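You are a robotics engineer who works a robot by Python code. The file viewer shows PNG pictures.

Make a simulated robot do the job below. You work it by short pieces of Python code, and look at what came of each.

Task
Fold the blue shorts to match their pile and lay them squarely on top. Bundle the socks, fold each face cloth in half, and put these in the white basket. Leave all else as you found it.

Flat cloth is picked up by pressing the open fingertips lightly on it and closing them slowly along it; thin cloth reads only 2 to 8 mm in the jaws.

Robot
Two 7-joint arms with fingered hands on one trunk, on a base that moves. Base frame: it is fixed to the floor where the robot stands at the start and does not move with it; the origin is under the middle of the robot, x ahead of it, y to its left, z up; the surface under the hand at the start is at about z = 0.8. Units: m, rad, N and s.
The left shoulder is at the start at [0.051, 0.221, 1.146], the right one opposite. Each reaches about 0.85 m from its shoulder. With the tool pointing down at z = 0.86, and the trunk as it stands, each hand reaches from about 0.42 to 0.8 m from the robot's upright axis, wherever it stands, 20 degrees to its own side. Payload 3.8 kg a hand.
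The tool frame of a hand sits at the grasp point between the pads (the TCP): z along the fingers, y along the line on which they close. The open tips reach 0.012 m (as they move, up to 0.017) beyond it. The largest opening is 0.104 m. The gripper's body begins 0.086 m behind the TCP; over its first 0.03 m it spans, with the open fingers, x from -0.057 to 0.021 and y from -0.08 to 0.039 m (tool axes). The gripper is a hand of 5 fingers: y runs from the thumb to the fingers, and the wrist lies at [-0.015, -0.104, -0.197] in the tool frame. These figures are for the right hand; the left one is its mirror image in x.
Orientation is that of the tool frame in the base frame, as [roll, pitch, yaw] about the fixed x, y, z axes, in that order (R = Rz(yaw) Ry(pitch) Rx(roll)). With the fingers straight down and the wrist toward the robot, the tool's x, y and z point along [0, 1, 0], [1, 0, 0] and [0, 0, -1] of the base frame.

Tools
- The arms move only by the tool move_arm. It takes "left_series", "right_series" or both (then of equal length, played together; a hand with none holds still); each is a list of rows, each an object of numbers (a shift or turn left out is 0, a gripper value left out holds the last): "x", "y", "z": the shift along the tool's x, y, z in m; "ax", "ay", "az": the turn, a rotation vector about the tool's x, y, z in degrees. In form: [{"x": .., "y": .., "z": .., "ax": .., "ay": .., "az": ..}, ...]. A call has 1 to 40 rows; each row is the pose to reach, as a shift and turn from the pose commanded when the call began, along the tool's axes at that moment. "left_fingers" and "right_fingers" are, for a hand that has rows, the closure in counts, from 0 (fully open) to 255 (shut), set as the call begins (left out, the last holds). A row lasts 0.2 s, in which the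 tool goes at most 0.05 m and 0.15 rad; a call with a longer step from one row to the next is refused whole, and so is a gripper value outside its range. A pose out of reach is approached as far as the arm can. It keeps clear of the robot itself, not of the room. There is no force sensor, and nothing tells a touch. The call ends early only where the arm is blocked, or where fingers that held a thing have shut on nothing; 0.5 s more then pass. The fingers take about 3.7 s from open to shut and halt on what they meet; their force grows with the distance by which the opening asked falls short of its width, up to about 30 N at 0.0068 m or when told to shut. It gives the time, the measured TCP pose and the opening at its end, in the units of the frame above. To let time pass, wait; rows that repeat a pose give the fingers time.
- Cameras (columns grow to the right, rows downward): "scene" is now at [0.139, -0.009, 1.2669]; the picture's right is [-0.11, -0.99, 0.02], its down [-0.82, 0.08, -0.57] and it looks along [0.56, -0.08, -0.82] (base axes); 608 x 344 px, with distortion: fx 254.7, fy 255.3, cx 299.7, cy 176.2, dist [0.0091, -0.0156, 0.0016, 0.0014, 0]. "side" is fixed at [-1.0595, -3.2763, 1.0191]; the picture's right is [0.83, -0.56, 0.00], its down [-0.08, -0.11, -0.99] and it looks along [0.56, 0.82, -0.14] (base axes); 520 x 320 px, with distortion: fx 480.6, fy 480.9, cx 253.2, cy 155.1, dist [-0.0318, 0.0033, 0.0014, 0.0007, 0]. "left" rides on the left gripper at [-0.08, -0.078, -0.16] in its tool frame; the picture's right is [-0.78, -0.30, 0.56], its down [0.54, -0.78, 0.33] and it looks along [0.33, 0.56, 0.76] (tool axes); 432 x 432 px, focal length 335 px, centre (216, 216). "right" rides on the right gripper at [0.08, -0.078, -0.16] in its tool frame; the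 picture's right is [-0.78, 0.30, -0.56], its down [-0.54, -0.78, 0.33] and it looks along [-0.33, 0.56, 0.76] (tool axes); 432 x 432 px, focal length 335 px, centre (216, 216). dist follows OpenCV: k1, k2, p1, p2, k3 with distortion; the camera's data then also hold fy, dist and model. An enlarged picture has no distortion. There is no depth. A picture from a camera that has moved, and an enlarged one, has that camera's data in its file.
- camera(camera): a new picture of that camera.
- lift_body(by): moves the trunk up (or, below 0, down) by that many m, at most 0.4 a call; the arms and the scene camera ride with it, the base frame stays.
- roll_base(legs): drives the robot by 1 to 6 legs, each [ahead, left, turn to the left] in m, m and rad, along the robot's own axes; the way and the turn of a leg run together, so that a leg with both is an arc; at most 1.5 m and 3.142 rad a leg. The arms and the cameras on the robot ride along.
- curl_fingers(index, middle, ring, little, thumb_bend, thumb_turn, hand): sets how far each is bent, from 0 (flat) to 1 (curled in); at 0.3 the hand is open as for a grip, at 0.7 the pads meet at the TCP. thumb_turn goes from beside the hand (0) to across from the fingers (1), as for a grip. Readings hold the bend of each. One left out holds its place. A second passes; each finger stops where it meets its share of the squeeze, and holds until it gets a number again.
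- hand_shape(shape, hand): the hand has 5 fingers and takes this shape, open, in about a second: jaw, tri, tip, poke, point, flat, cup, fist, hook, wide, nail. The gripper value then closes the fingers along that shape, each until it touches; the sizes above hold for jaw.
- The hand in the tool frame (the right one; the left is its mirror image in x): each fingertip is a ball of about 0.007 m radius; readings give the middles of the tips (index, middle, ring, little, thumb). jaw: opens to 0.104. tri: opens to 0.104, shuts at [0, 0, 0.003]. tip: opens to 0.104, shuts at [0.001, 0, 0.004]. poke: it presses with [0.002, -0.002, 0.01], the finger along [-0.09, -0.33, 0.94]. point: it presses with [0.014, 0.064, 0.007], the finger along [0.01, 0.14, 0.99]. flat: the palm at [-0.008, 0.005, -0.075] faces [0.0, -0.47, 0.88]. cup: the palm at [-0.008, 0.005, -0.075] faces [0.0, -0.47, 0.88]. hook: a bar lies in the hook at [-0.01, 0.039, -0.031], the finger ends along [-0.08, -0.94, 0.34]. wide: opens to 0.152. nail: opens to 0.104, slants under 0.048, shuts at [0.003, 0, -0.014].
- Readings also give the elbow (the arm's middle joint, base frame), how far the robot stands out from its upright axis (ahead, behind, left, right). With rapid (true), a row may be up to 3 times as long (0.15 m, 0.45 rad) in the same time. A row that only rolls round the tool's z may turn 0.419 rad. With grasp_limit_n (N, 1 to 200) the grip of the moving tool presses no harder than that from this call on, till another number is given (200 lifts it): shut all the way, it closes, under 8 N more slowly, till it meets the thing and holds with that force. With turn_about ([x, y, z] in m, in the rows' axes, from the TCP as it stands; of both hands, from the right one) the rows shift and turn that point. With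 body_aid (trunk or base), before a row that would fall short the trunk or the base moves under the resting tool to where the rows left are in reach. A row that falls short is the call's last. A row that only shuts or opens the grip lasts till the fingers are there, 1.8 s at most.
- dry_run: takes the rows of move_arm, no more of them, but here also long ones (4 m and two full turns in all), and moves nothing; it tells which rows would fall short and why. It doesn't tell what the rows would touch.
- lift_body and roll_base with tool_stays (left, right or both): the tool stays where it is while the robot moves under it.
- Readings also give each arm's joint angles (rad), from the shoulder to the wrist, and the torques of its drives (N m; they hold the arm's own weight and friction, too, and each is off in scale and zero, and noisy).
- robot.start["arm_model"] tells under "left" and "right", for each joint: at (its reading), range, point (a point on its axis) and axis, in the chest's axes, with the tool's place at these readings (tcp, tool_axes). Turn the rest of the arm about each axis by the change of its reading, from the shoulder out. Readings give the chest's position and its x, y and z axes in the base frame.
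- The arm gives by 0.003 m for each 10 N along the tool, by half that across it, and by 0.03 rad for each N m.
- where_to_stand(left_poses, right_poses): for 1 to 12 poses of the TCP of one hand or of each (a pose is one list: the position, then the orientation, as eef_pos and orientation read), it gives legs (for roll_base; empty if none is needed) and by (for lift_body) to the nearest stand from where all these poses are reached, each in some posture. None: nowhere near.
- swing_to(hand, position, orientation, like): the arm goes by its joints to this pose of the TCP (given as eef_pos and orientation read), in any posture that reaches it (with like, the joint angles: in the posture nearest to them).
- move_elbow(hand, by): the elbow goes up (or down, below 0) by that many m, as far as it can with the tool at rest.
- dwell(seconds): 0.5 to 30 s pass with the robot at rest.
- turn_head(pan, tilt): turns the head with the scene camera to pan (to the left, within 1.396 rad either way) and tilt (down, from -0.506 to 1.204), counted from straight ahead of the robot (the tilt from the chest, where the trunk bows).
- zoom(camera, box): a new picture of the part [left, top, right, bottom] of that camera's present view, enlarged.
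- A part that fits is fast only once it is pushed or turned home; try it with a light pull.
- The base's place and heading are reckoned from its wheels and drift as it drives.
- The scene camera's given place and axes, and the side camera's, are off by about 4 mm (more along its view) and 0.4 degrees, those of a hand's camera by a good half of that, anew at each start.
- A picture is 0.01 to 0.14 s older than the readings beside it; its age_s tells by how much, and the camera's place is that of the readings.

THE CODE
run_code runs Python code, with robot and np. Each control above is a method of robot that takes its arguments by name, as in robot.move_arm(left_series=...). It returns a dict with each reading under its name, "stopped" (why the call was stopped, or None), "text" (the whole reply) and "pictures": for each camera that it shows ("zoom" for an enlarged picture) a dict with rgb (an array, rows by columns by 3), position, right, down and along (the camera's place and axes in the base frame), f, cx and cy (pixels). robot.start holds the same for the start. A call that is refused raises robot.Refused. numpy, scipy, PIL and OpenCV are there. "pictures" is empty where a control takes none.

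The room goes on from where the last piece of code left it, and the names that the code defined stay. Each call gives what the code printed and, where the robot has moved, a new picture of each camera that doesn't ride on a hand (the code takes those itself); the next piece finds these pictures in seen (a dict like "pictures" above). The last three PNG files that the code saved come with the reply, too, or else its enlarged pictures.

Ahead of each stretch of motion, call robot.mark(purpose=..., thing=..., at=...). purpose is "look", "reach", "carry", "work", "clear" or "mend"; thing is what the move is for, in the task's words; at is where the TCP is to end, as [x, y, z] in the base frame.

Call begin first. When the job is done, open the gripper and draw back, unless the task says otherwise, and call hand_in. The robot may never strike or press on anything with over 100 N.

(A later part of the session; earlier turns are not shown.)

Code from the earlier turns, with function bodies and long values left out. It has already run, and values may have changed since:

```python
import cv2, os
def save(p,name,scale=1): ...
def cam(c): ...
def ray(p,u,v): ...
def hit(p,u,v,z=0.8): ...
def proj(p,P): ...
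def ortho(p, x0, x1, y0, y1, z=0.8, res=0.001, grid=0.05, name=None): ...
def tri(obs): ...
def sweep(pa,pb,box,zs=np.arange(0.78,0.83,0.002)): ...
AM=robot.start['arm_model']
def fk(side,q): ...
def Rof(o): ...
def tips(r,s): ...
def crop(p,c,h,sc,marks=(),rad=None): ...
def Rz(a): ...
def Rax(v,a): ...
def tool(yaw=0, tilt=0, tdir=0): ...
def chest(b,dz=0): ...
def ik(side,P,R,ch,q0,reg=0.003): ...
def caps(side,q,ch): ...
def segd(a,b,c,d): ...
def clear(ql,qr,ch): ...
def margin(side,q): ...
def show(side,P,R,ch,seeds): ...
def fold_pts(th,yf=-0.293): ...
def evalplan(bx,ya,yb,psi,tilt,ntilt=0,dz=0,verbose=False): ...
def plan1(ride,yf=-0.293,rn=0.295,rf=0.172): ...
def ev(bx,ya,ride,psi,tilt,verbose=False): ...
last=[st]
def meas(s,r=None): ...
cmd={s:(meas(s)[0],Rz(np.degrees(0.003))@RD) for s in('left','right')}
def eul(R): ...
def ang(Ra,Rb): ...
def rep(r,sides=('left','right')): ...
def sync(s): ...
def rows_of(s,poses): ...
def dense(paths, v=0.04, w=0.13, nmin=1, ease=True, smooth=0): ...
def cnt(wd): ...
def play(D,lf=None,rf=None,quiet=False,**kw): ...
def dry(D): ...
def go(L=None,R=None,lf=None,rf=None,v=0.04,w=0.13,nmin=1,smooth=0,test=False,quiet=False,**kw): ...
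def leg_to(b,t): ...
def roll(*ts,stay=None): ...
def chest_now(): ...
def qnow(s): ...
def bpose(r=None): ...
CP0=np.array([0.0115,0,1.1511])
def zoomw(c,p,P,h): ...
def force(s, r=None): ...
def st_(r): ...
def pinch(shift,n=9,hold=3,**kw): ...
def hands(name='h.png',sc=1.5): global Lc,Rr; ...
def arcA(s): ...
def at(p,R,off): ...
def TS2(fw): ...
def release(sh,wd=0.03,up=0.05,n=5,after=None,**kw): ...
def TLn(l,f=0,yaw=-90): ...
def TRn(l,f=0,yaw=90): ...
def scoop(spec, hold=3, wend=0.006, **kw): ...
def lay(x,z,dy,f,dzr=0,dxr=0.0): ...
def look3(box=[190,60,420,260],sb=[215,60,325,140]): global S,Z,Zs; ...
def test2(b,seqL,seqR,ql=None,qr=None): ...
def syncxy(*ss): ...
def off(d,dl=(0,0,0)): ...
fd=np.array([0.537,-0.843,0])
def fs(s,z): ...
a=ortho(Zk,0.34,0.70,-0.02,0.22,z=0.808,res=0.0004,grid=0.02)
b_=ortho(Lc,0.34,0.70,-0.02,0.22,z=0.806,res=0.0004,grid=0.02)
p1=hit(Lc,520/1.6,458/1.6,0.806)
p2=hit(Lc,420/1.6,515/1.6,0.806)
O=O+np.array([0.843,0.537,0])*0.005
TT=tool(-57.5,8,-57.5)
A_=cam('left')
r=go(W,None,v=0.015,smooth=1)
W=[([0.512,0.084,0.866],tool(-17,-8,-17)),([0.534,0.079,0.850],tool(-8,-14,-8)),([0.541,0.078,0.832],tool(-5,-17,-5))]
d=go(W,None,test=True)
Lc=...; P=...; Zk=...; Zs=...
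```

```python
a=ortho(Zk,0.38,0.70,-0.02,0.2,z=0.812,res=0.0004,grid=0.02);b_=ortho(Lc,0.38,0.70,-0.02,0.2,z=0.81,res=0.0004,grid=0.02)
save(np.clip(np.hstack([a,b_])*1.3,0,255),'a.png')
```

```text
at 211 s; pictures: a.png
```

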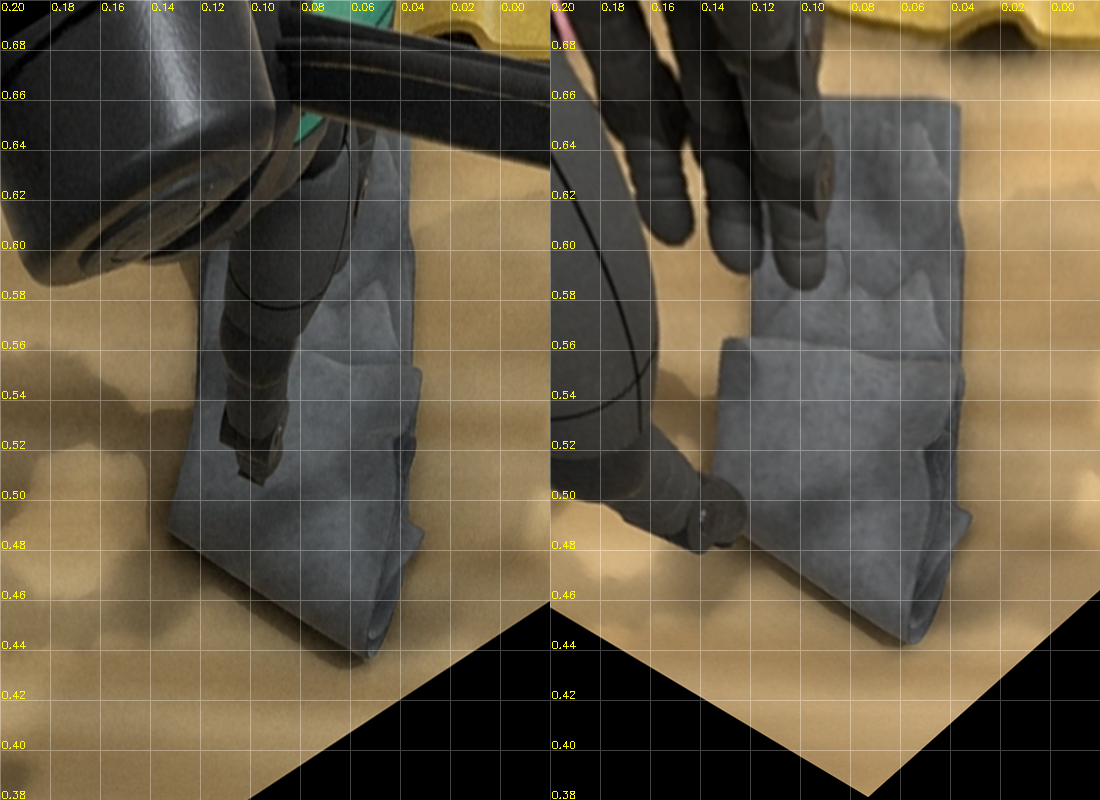

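```python
nd=np.array([0.85,-0.53,0]);C=np.array([0.466,0.092,0])
TT=tool(-30,14,-30)
Pg=C+nd*0.016
Lw=[([0.46,0.24,0.94],tool(-8)),([0.45,0.36,0.96],tool(5))];Rw=[([0.50,0.0,0.90],tool(-5,6,-5)),(Pg+[0,0,0.865],TT)]
d=go(Lw+[Lw[-1]],Rw+[(Pg+[0,0,0.82],TT)],test=True)
if 'every row is in reach' in d['text']:
    robot.mark(purpose='reach',thing='socks',at=(Pg+[0,0,0.82]).tolist())
    go(Lw,Rw,smooth=1,rf=cnt(0.046));syncxy();st_(last[0])
    Rr=cam('right');a=ortho(Rr,0.38,0.62,-0.02,0.2,z=0.815,res=0.0004,grid=0.02)
    for t in tips(last[0],'right'): cv2.circle(a,(int((0.2-t[1])/0.0004),int((0.62-t[0])/0.0004)),17,(255,0,0),1)
    save(np.clip(a*1.3,0,255),'a.png');save(Rr,'r.png',1.5)
```

```text
10 rows: every row is in reach
left fingertips at the last pose, as now bent (base frame): [[0.481, 0.357, 0.956], [0.479, 0.374, 0.956], [0.478, 0.39, 0.959], [0.479, 0.406, 0.973], [0.416, 0.357, 0.957]]
right fingertips at the last pose, as now bent (base frame): [[0.508, 0.074, 0.824], [0.5, 0.058, 0.824], [0.493, 0.045, 0.828], [0.483, 0.032, 0.84], [0.454, 0.097, 0.81]]
t 213.4 stopped None base [-0.001  0.045  0.351] chest z 1.151
  L [0.449 0.36  0.96 ] err mm [-1.5 -0.2  0.1] rot 0.012 w 0.0498 q [ 1.5   0.96 -1.29  2.    1.05 -1.25  0.8 ] elb [0.071 0.544 1.112]
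  R [0.48  0.083 0.865] err mm [ 0.1 -0.4  0.3] rot 0.007 w 0.0455 q [ 1.61  0.52 -1.82  2.02  0.74 -2.01  2.34] elb [ 0.414 -0.167  1.111]
    left z 0.9601 dz 0.1 Fz -23.2 w 0.0498 tq [13.71, 0.18, 7.71, 0.79, -0.6, 0.51, 0.01] tipz [0.956 0.955 0.958]
    right z 0.8653 dz 0.3 Fz -24.4 w 0.0455 tq [12.51, 0.21, 4.88, 1.08, -0.43, -0.54, 0.07] tipz [0.869 0.869 0.856]
at 213 s; pictures: scene, side, a.png, r.png
```

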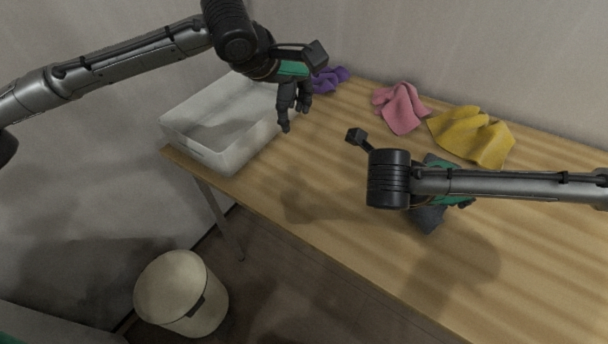

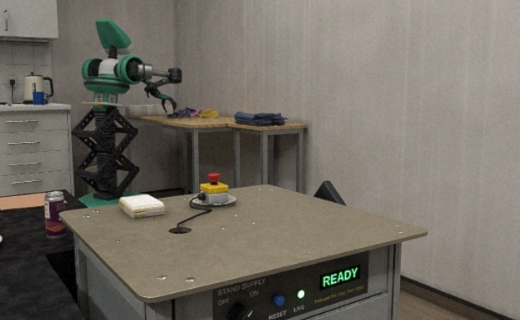

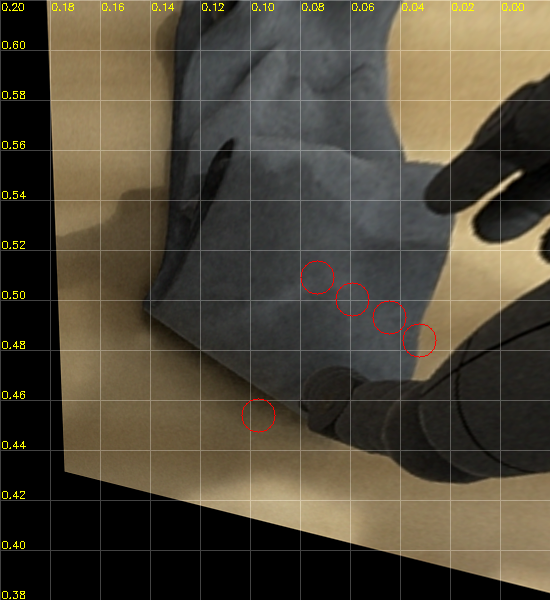

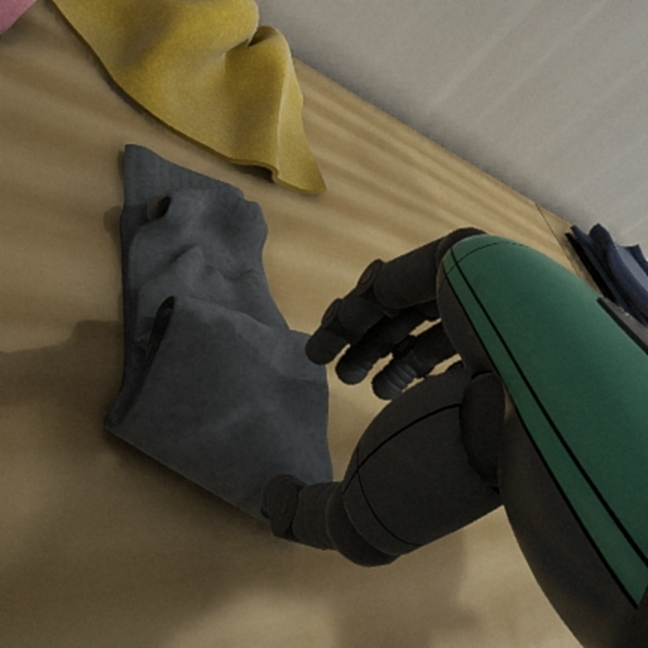

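```python
Pg=Pg+[0.005,0.005,0]
r=go(None,[(Pg+[0,0,0.845],TT),(Pg+[0,0,0.820],TT)],v=0.012,quiet=True);st_(r)
robot.mark(purpose='work',thing='socks',at=[0.57,0.085,0.89])
r=scoop({'right':(0.0455,tool(-30,14,-30),-0.005)},wend=0.012,hold=4);P=cmd['right'][0];print(P)
W=[(P+[0.003,0,0.022],tool(-27,11,-27)),([0.527,0.081,0.874],tool(-17,6,-17)),([0.565,0.085,0.888],tool(-7,0,-7))]
r=go(None,W,v=0.015,smooth=1)
Rr=cam('right');save(np.clip(Rr['rgb']*1.4,0,255),'r.png',1.5)
Zs=robot.zoom(camera='side',box=[145,97,205,133])['pictures']['zoom'];save(np.clip(Zs['rgb']*1.3,0,255),'s.png',2)
```

```text
left z 0.9600 dz 0.0 Fz -23.8 w 0.0498 tq [13.76, 0.46, 8.26, 1.1, -0.51, 0.58, 0.03] tipz [0.956 0.955 0.958]
    right z 0.8230 dz 3.0 Fz -20.8 w 0.0455 tq [11.0, 1.27, 3.67, 0.62, -0.14, -0.21, 0.01] tipz [0.827 0.827 0.813]
    left z 0.9602 dz 0.2 Fz -23.6 w 0.0498 tq [13.72, 1.02, 8.14, 0.91, -0.53, 0.61, -0.05] tipz [0.956 0.956 0.958]
    right z 0.8237 dz 4.6 Fz -17.6 w 0.001 tq [9.66, 0.24, 3.32, 1.76, 0.23, 0.42, 0.01] tipz [0.822 0.822 0.818]
[0.499 0.08  0.819]
t 219.3 stopped None base [-0.     0.046  0.351] chest z 1.1509
  R [0.565 0.085 0.889] err mm [0.  0.1 1.2] rot 0.009 w 0.0 q [ 1.83  0.76 -1.87  1.91  0.91 -1.4   1.74] elb [ 0.402 -0.234  1.163]
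at 219 s; pictures: scene, side, r.png, s.png
```

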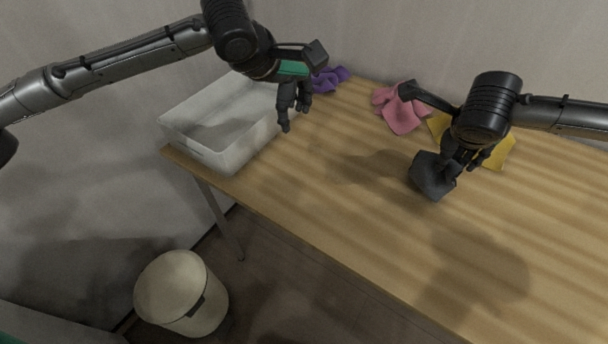

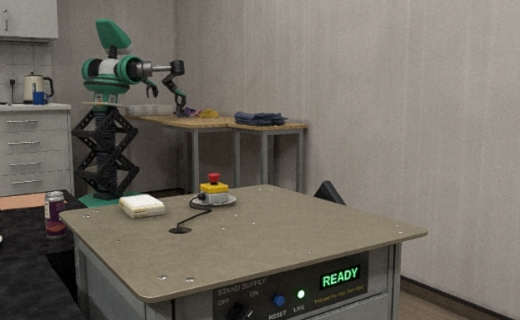

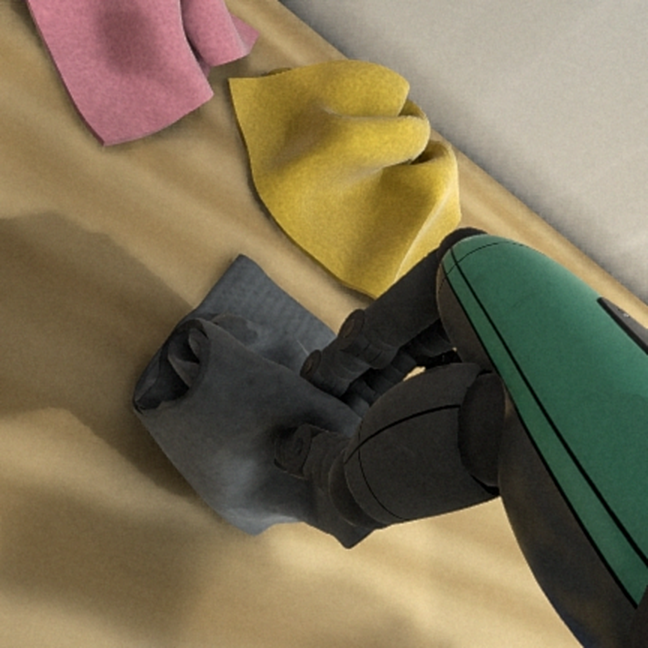

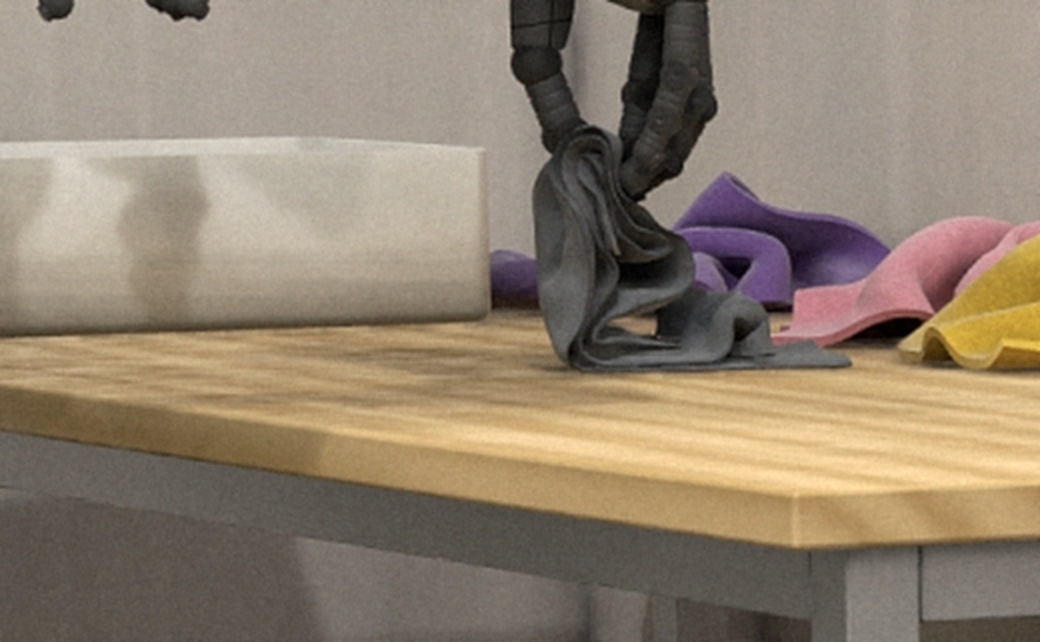

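```python
W=[([0.595,0.087,0.881],tool(2,-7,2)),([0.619,0.088,0.862],tool(10,-13,10)),([0.628,0.088,0.840],tool(14,-17,14))]
d=go(None,W,test=True)
if 'every row is in reach' in d['text']:
    robot.mark(purpose='work',thing='socks',at=W[-1][0])
    go(None,W,v=0.015,smooth=1,quiet=True)
    P,R=cmd['right']
    robot.mark(purpose='clear',thing='socks',at=[0.60,-0.08,0.94])
    D={'right':[(P+R@[0,0.001*i,0]+[0,0,0.001*i],R) for i in range(1,7)]}
    P2=D['right'][-1][0]
    D['right']+=[(P2+[0,0,0.010],R),(P2+[0.002,0,0.03],tool(14,-13,14)),(P2+[0,-0.005,0.055],tool(14,-7,14)),([0.62,0.05,0.925],tool(14,0,14)),([0.61,0.01,0.935],tool(14,5,14)),([0.60,-0.035,0.94],tool(14,8,14)),([0.60,-0.07,0.94],tool(14,10,14)),([0.60,-0.085,0.94],tool(14,10,14))]
    play(D,rf=cnt(0.045))
    Rr=cam('right');save(np.clip(Rr['rgb']*1.4,0,255),'r.png',1.5)
    Zk=robot.zoom(camera='scene',box=[375,125,495,215])['pictures']['zoom'];save(np.clip(Zk['rgb']*1.4,0,255),'k.png',2)
    Zs=robot.zoom(camera='side',box=[155,97,215,133])['pictures']['zoom'];save(np.clip(Zs['rgb']*1.3,0,255),'s.png',2)
```

```text
5 rows: every row is in reach
right fingertips at the last pose, as now bent (base frame): [[0.632, 0.096, 0.834], [0.635, 0.078, 0.836], [0.635, 0.062, 0.842], [0.644, 0.048, 0.852], [0.614, 0.087, 0.842]]
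t 224.4 stopped None base [-0.001  0.045  0.352] chest z 1.1509
  R [ 0.6   -0.085  0.941] err mm [-0.5  0.5  1.4] rot 0.008 w 0.0465 q [ 1.88  1.48 -1.83  2.15  0.84 -0.96  1.03] elb [ 0.274 -0.396  1.147]
at 224 s; pictures: scene, side, r.png, k.png, s.png
```

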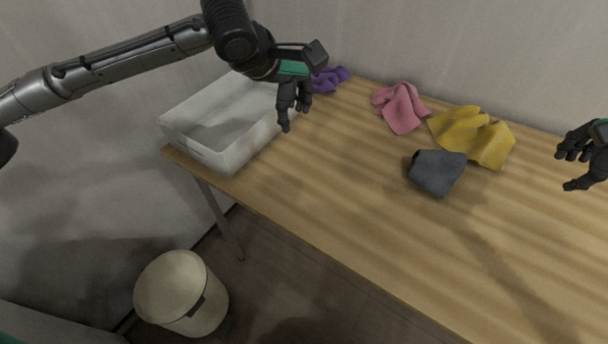

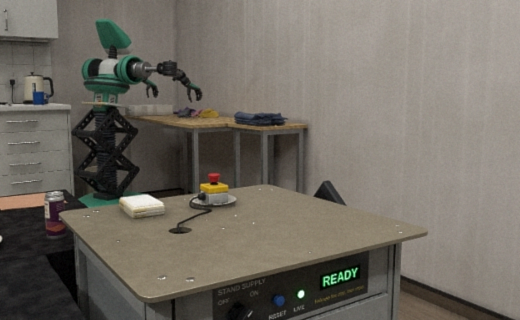

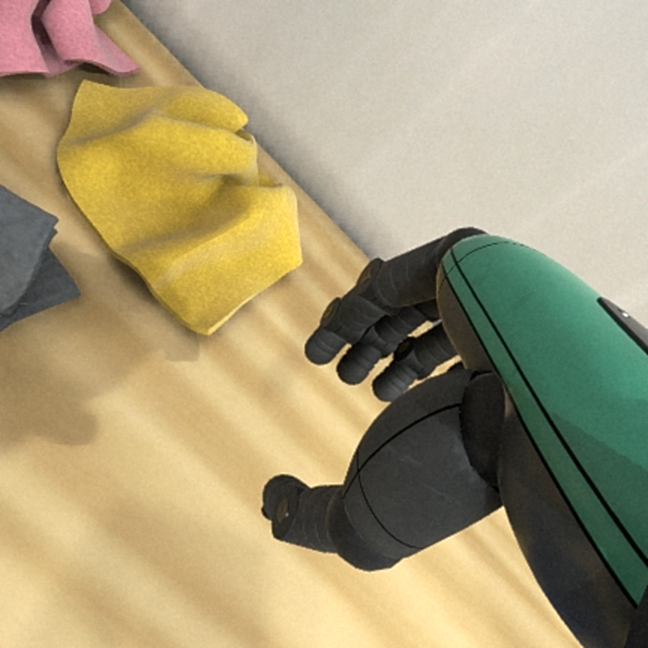

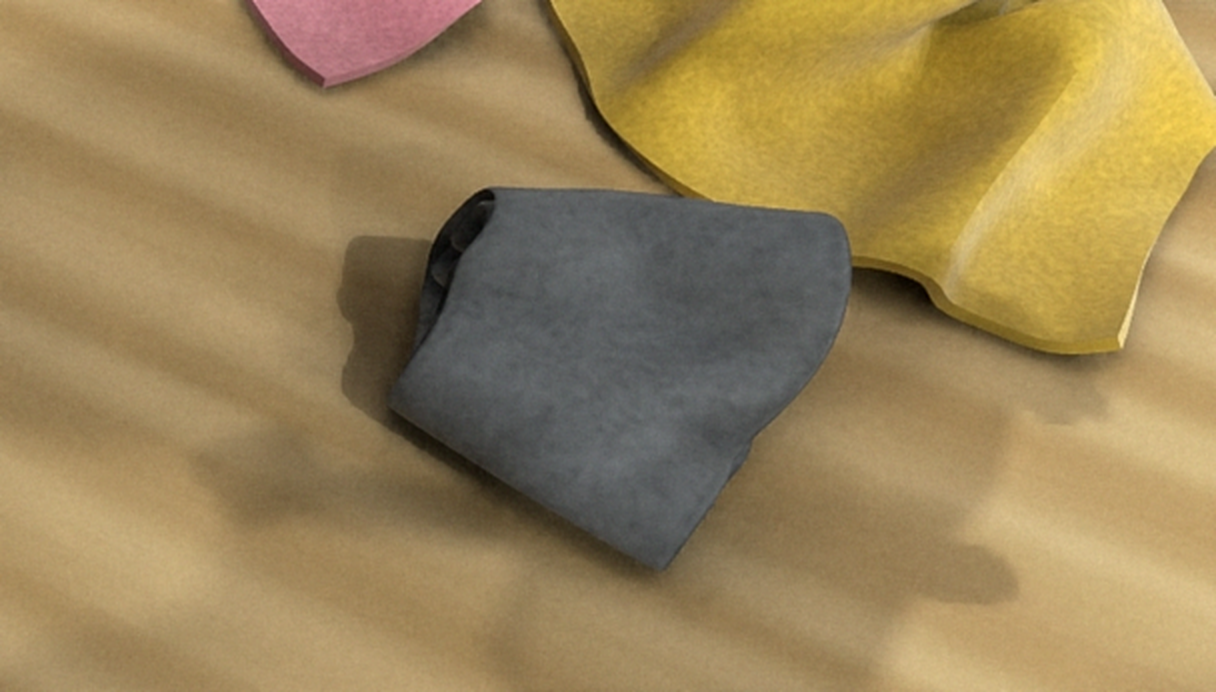

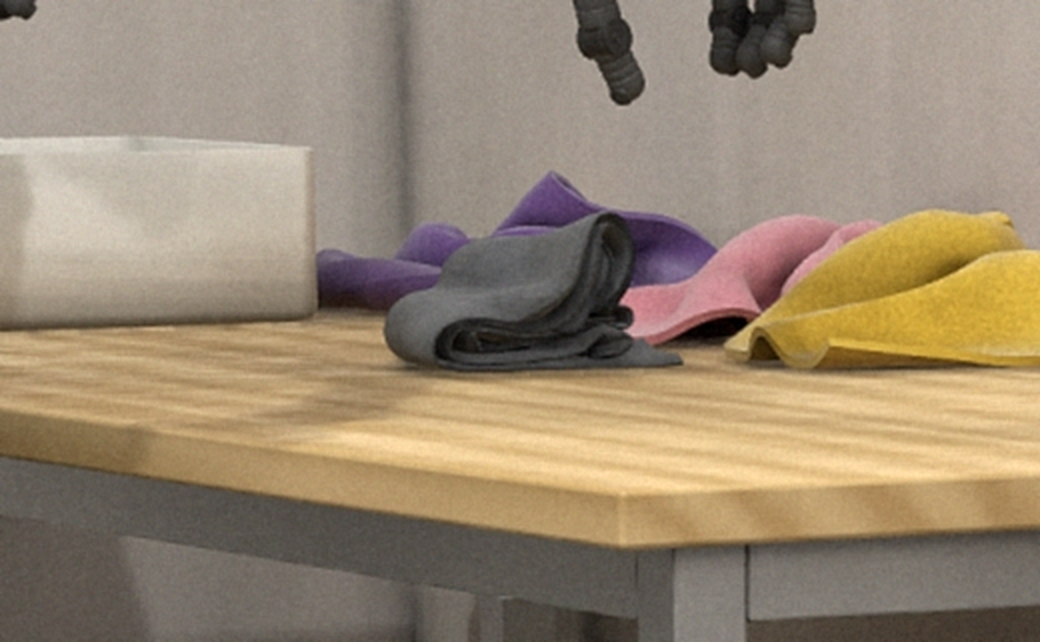

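```python
S=cam('scene');hands(sc=1.6)
Zy=robot.zoom(camera='scene',box=[415,95,535,180])['pictures']['zoom'];save(np.clip(Zy['rgb']*1.3,0,255),'y.png',2)
Zp=robot.zoom(camera='scene',box=[300,50,440,140])['pictures']['zoom'];save(np.clip(Zp['rgb']*1.3,0,255),'p.png',2)
```

```text
at 224 s; pictures: h.png, y.png, p.png
```

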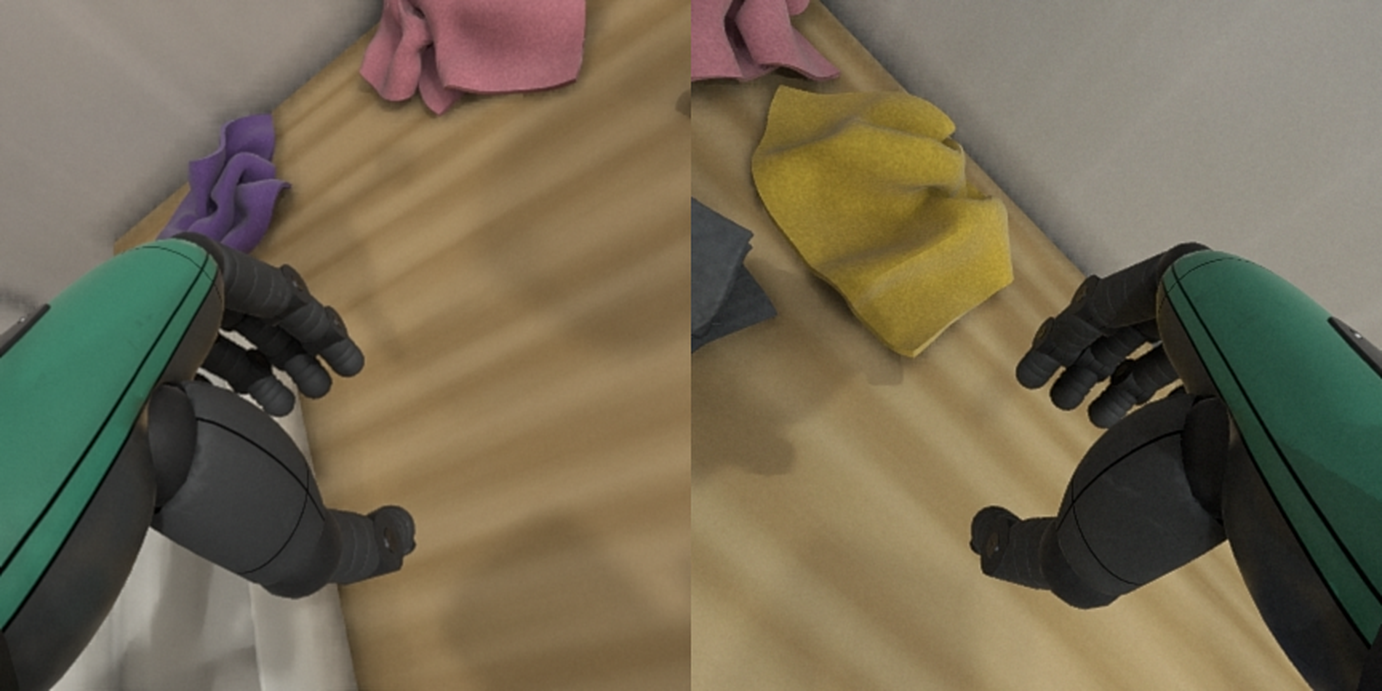

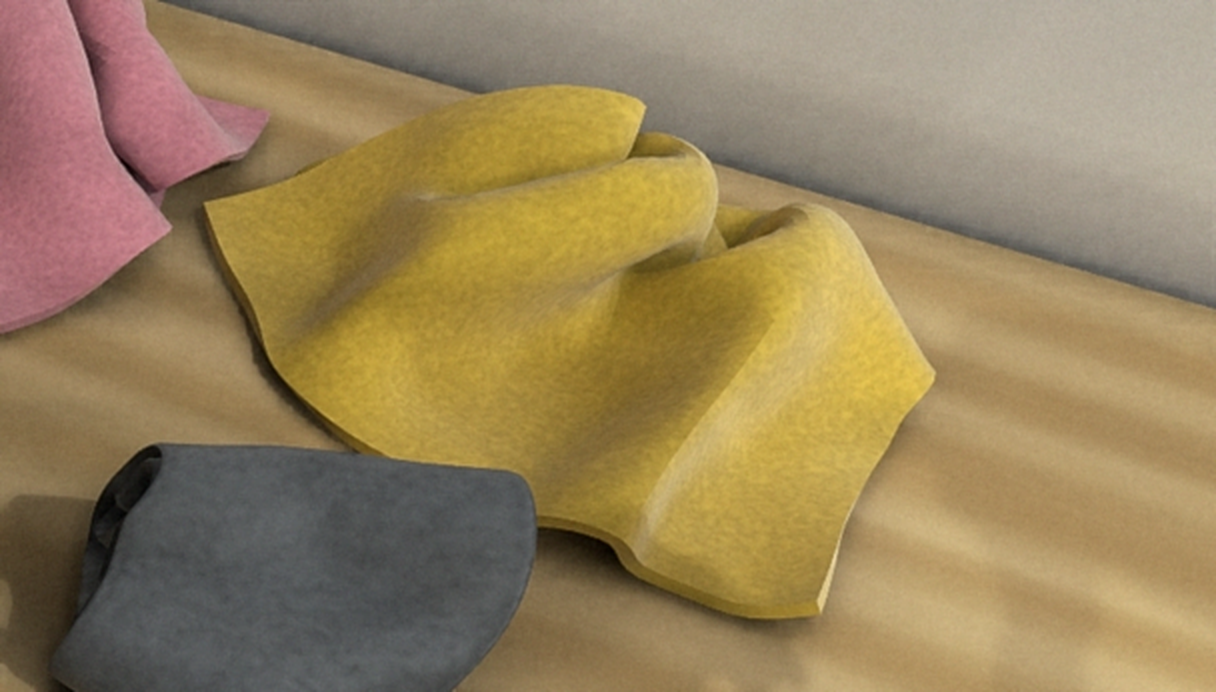

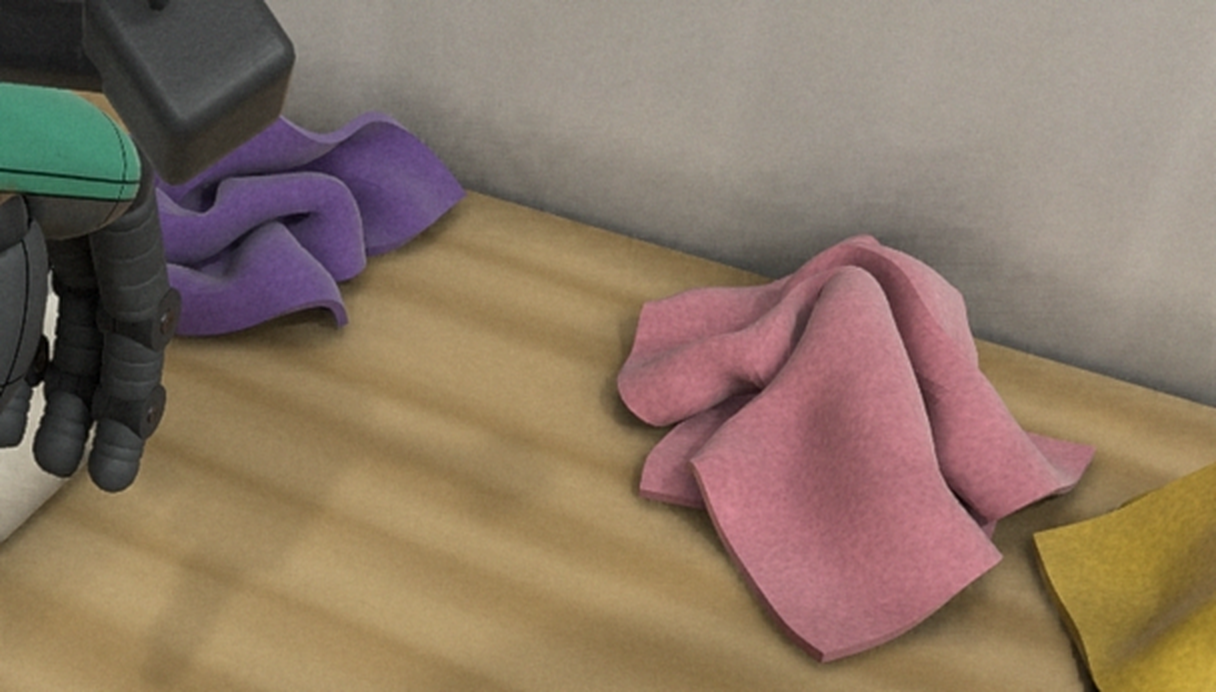

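```python
import time
S=cam('scene'); save(S,'s.png',2)
```

```text
at 224 s; pictures: s.png
```

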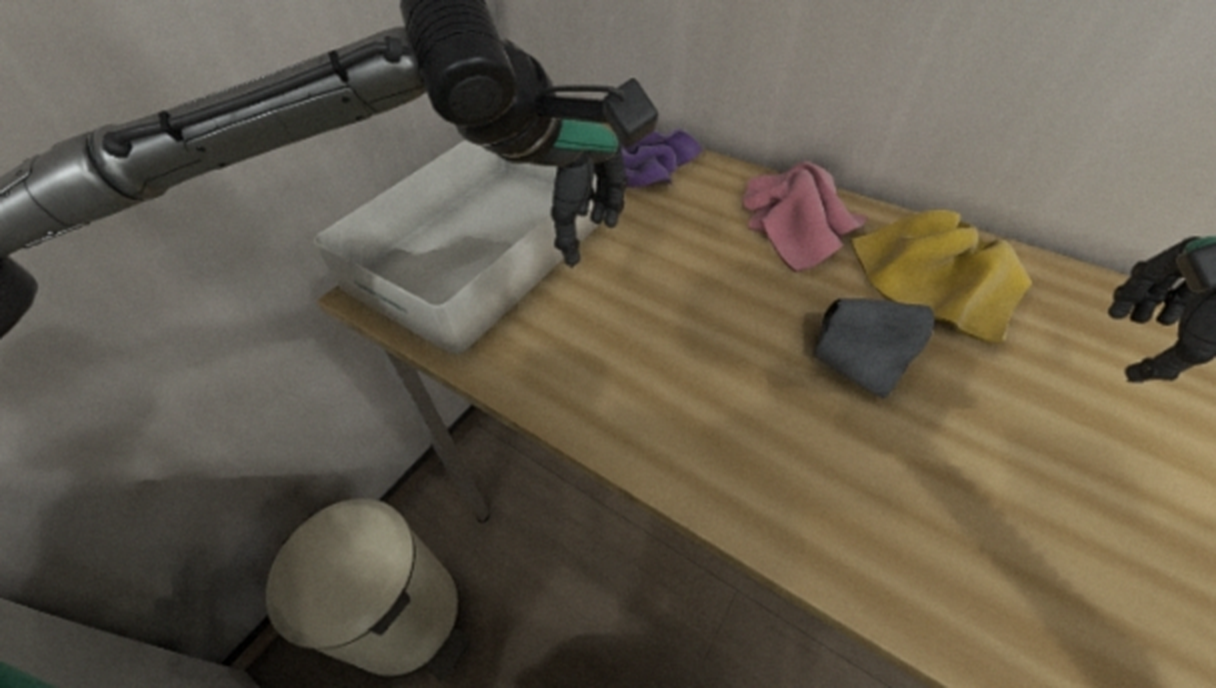

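```python
Zy=robot.zoom(camera='scene',box=[415,85,525,190])['pictures']['zoom'];save(np.clip(Zy['rgb']*1.35,0,255),'a.png',2)
Zp=robot.zoom(camera='scene',box=[350,60,452,150])['pictures']['zoom'];save(np.clip(Zp['rgb']*1.35,0,255),'b.png',2)
hands()
print(Zy['rgb'].shape,Zp['rgb'].shape)
print(cmd, bpose())
```

```text
(346, 608, 3) (346, 608, 3)
{'left': (array([0.449, 0.36 , 0.96 ]), array([[-0.087,  0.996,  0.   ],
       [ 0.996,  0.087,  0.   ],
       [ 0.   ,  0.   , -1.   ]])), 'right': ([0.6, -0.085, 0.94], array([[-0.242,  0.956,  0.168],
       [ 0.97 ,  0.238,  0.042],
       [ 0.   ,  0.174, -0.985]]))} [-0.001  0.045  0.352]
at 224 s; pictures: a.png, b.png, h.png
```

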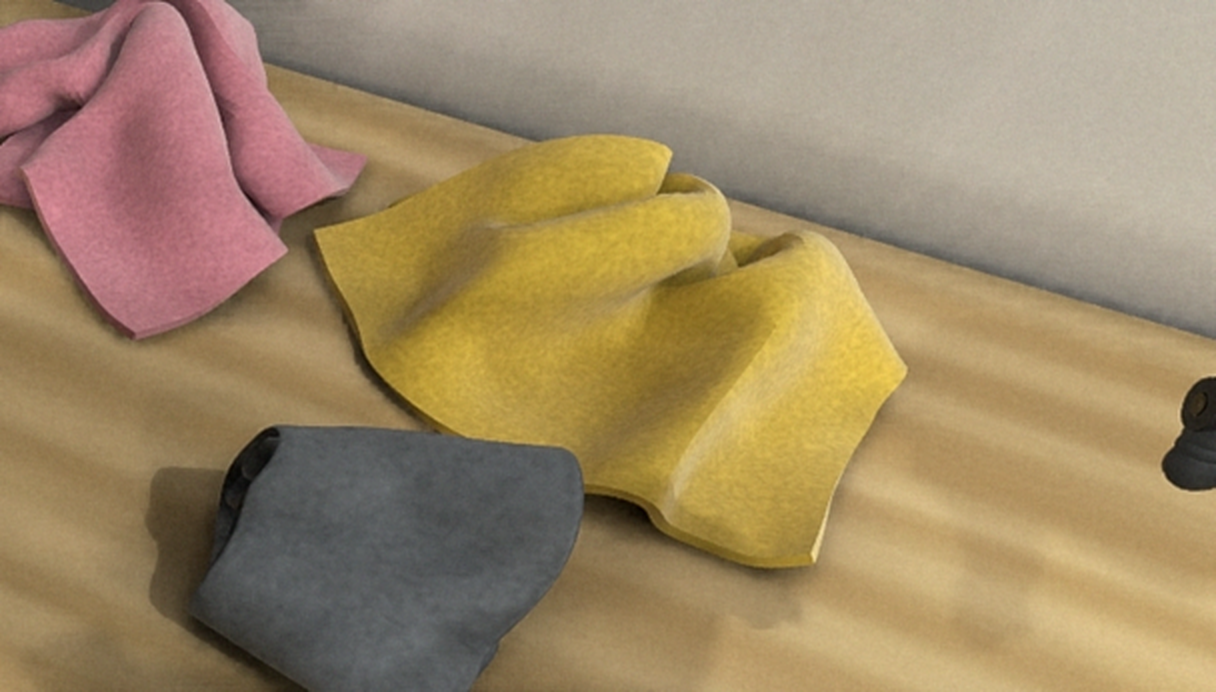

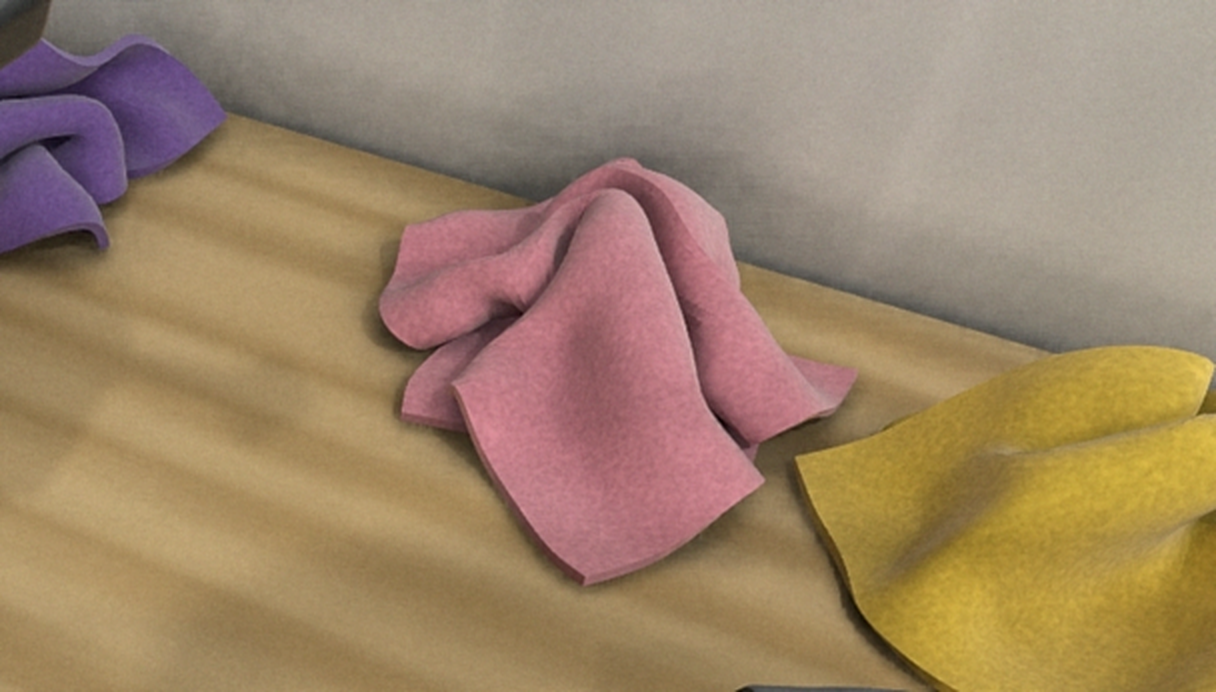

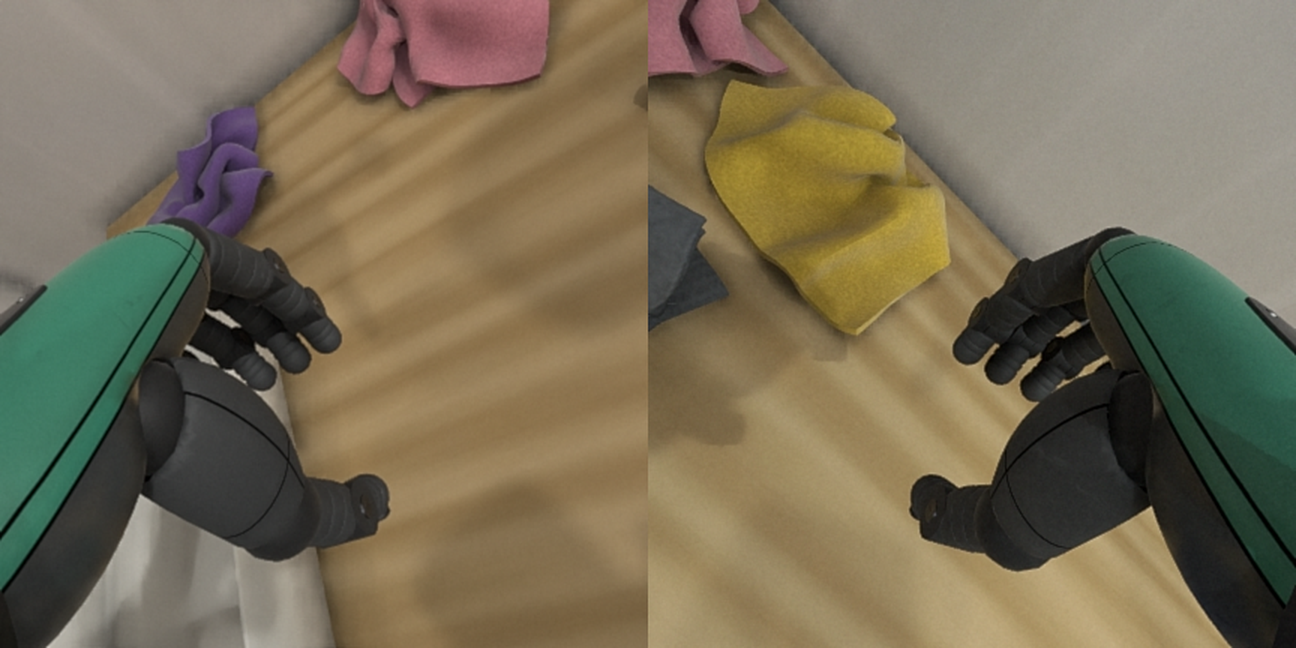

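```python
Zr=robot.zoom(camera='right',box=[20,30,230,240])['pictures']['zoom'];save(np.clip(Zr['rgb']*1.35,0,255),'a.png',2)
for n,a,b in [('A',(316,231),(733,80)),('B',(812,563),(857,333)),('C',(907,371),(949,263)),('top',(670,150),(896,120)),('mid',(368,358),(706,150))]:
    print(n,tri([(Zy,a[0]/2,a[1]/2),(Rr,(b[0]-648)/1.5,b[1]/1.5)]))
for n,a,b in [('near',(585,583),(543,75)),('kinkL',(455,385),(418,83)),('low',(403,415),(411,106)),('farL',(405,228),(337,68))]:
    print(n,tri([(Zp,a[0]/2,a[1]/2),(Lc,(b[0])/1.5,b[1]/1.5)]))
print(tri([(Zp,857/2,370/2),(Rr,(788-648)/1.5,72/1.5)]))
o=np.hstack([ortho(Zy,0.55,0.92,-0.12,0.22,0.805,0.0007),ortho(Rr,0.55,0.92,-0.12,0.22,0.81,0.0007)]);save(np.clip(o*1.3,0,255),'b.png',1.3)
```

```text
A (array([0.788, 0.159, 0.813]), [np.float64(0.004941923796408991), np.float64(0.004941923796408832)])
B (array([ 0.695, -0.039,  0.811]), [np.float64(0.0047893017392365966), np.float64(0.004789301739236553)])
C (array([ 0.806, -0.052,  0.822]), [np.float64(0.004675858966540485), np.float64(0.004675858966540571)])
top (array([0.821, 0.054, 0.871]), [np.float64(0.003936697225401426), np.float64(0.003936697225401459)])
mid (array([0.722, 0.118, 0.81 ]), [np.float64(0.003930426020157746), np.float64(0.003930426020157701)])
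near (array([0.694, 0.199, 0.798]), [np.float64(0.0008828305536008394), np.float64(0.0008828305536010931)])
kinkL (array([0.76 , 0.279, 0.809]), [np.float64(0.00014920965927110155), np.float64(0.00014920965927122786)])
low (array([0.758, 0.294, 0.793]), [np.float64(0.0016923527587009964), np.float64(0.0016923527587011855)])
farL (array([0.852, 0.339, 0.808]), [np.float64(0.0009072684283236097), np.float64(0.0009072684283238468)])
(array([0.849, 0.155, 0.812]), [np.float64(0.003151506519203431), np.float64(0.003151506519203427)])
at 224 s; pictures: a.png, b.png
```

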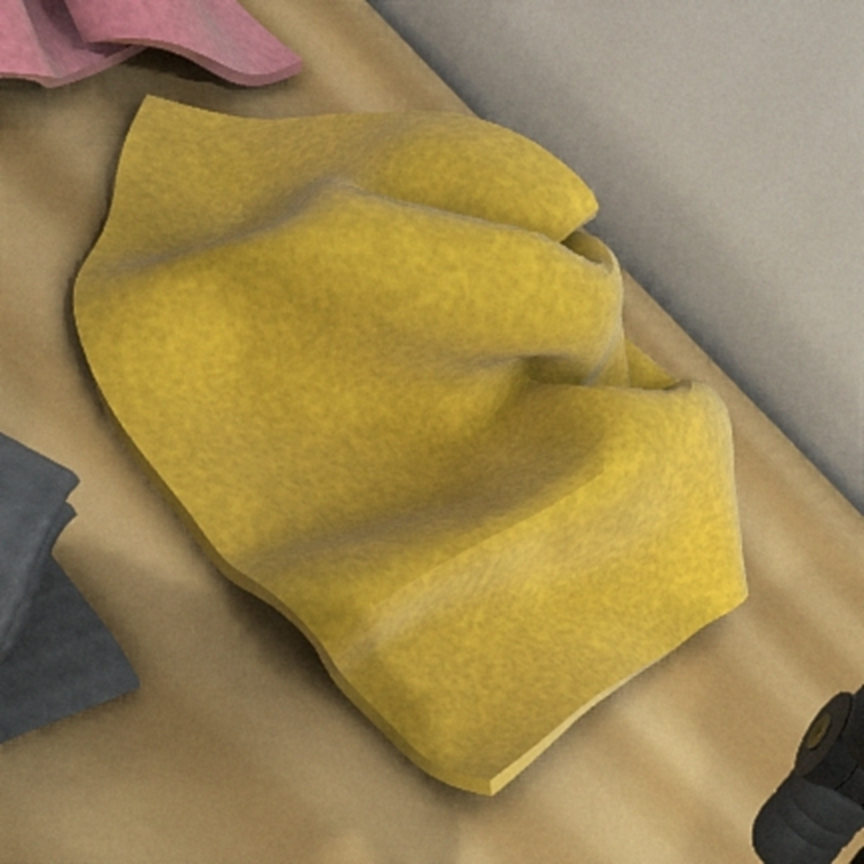

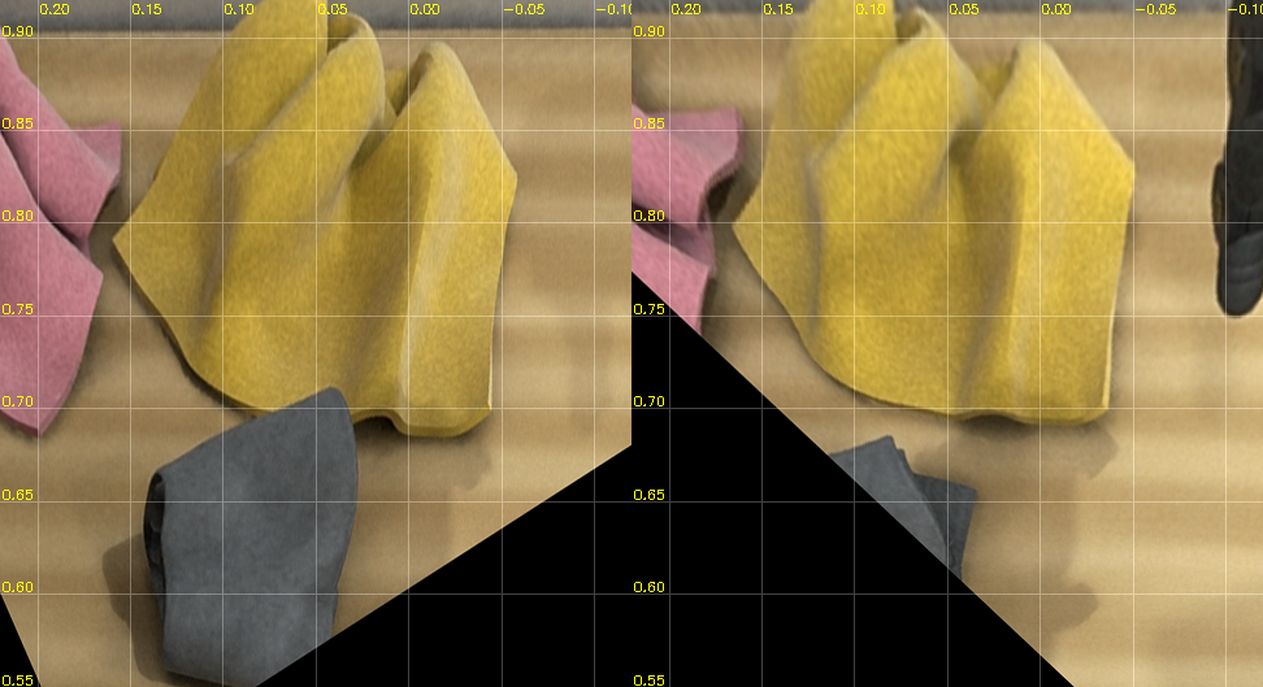

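```python
print(last[0]['text'])
print([k for k in last[0]])
for (u,v,z) in [(400,672,0),(458,610,0),(483,520,0),(245,668,0),(470,405,0),(0,600,0.9),(255,680,0.9),(0,600,0.75),(255,680,0.75),(340,575,0.3),(410,560,0.3)]:
    print((u,v,z),hit(S,u/2,v/2,z))
Sd=cam('side');save(Sd,'s.png',2)
print(AM['left']['range'],AM['right']['range'],CP0)
```

```text
time_s: 224.4
left_eef_pos: [0.4484, 0.3601, 0.96]
left_orientation: [-3.134, 0.004, 1.667]
left_gripper_width: 0.0498
left_shape: jaw
left_bend: [0.5, 0.51, 0.51, 0.51, 0.51, 1.0]
left_fingertips: [[-0.006, 0.0327, 0.0041], [0.0115, 0.0322, 0.0044], [0.0261, 0.0323, 0.0007], [0.0431, 0.0349, -0.013], [0.0003, -0.0324, 0.0027]]
left_joint angles: [1.496, 0.958, -1.286, 2.002, 1.054, -1.255, 0.806]
left_joint torques: [13.66, 0.29, 7.67, 0.65, -0.58, 0.49, -0.01]
left_elbow: [0.0708, 0.5441, 1.1119]
right_eef_pos: [0.5995, -0.0845, 0.9414]
right_orientation: [2.962, 0.005, 1.818]
right_gripper_width: 0.0465
right_shape: jaw
right_bend: [0.52, 0.52, 0.53, 0.53, 0.51, 1.0]
right_fingertips: [[0.0064, 0.03, 0.0038], [-0.0111, 0.0299, 0.0041], [-0.0278, 0.03, 0.0009], [-0.0427, 0.0324, -0.0119], [0.0003, -0.0306, 0.003]]
right_joint angles: [1.878, 1.48, -1.829, 2.155, 0.841, -0.955, 1.031]
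right_joint torques: [8.45, -0.65, 5.48, 0.04, -0.44, 0.19, 0.04]
right_elbow: [0.2741, -0.3961, 1.147]
right joints allow a turn about the tool's z of: [2.094, -3.665]
trunk travel left (down, up): [-0.223, 0.233]
robot x, y, heading: [-0.0011, 0.0468, 0.351]
stands out: [0.6, 0.35, 0.52, 0.58]
chest position: [0.0102, 0.0494, 1.1509]
chest axes: [[0.9292, 0.3408, -0.1428], [-0.3444, 0.9388, 0.0001], [0.1341, 0.0491, 0.9898]]
head pan, tilt: [0.25, 0.749]
['stopped', 'text', 'time_s', 'left_eef_pos', 'left_orientation', 'left_gripper_width', 'left_shape', 'left_bend', 'left_fingertips', 'left_joint angles', 'left_joint torques', 'left_elbow', 'right_eef_pos', 'right_orientation', 'right_gripper_width', 'right_shape', 'right_bend', 'right_fingertips', 'right_joint angles', 'right_joint torques', 'right_elbow', "right joints allow a turn about the tool's z of", 'trunk travel left (down, up)', 'robot x, y, heading', 'stands out', 'chest position', 'chest axes', 'head pan, tilt', 'pictures']
(400, 672, 0) [-0.01   0.598  0.   ]
(458, 610, 0) [ 0.15   0.579 -0.   ]
(483, 520, 0) [0.339 0.674 0.   ]
(245, 668, 0) [-0.201  0.89   0.   ]
(470, 405, 0) [0.578 0.947 0.   ]
(0, 600, 0.9) [-0.055  0.532  0.9  ]
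(255, 680, 0.9) [0.03  0.329 0.9  ]
(0, 600, 0.75) [-0.127  0.701  0.75 ]
(255, 680, 0.75) [-0.009  0.416  0.75 ]
(340, 575, 0.3) [0.064 0.695 0.3  ]
(410, 560, 0.3) [0.156 0.605 0.3  ]
[[-1.15192, 2.96706], [-0.40143, 2.56563], [-2.56563, 2.56563], [0.03491, 2.51327], [-2.86234, 2.86234], [-2.00713, 2.00713], [-3.00197, 3.00197]] [[-1.15192, 2.96706], [-0.40143, 2.56563], [-2.56563, 2.56563], [0.03491, 2.51327], [-2.86234, 2.86234], [-2.00713, 2.00713], [-3.00197, 3.00197]] [0.011 0.    1.151]
at 224 s; pictures: s.png
```

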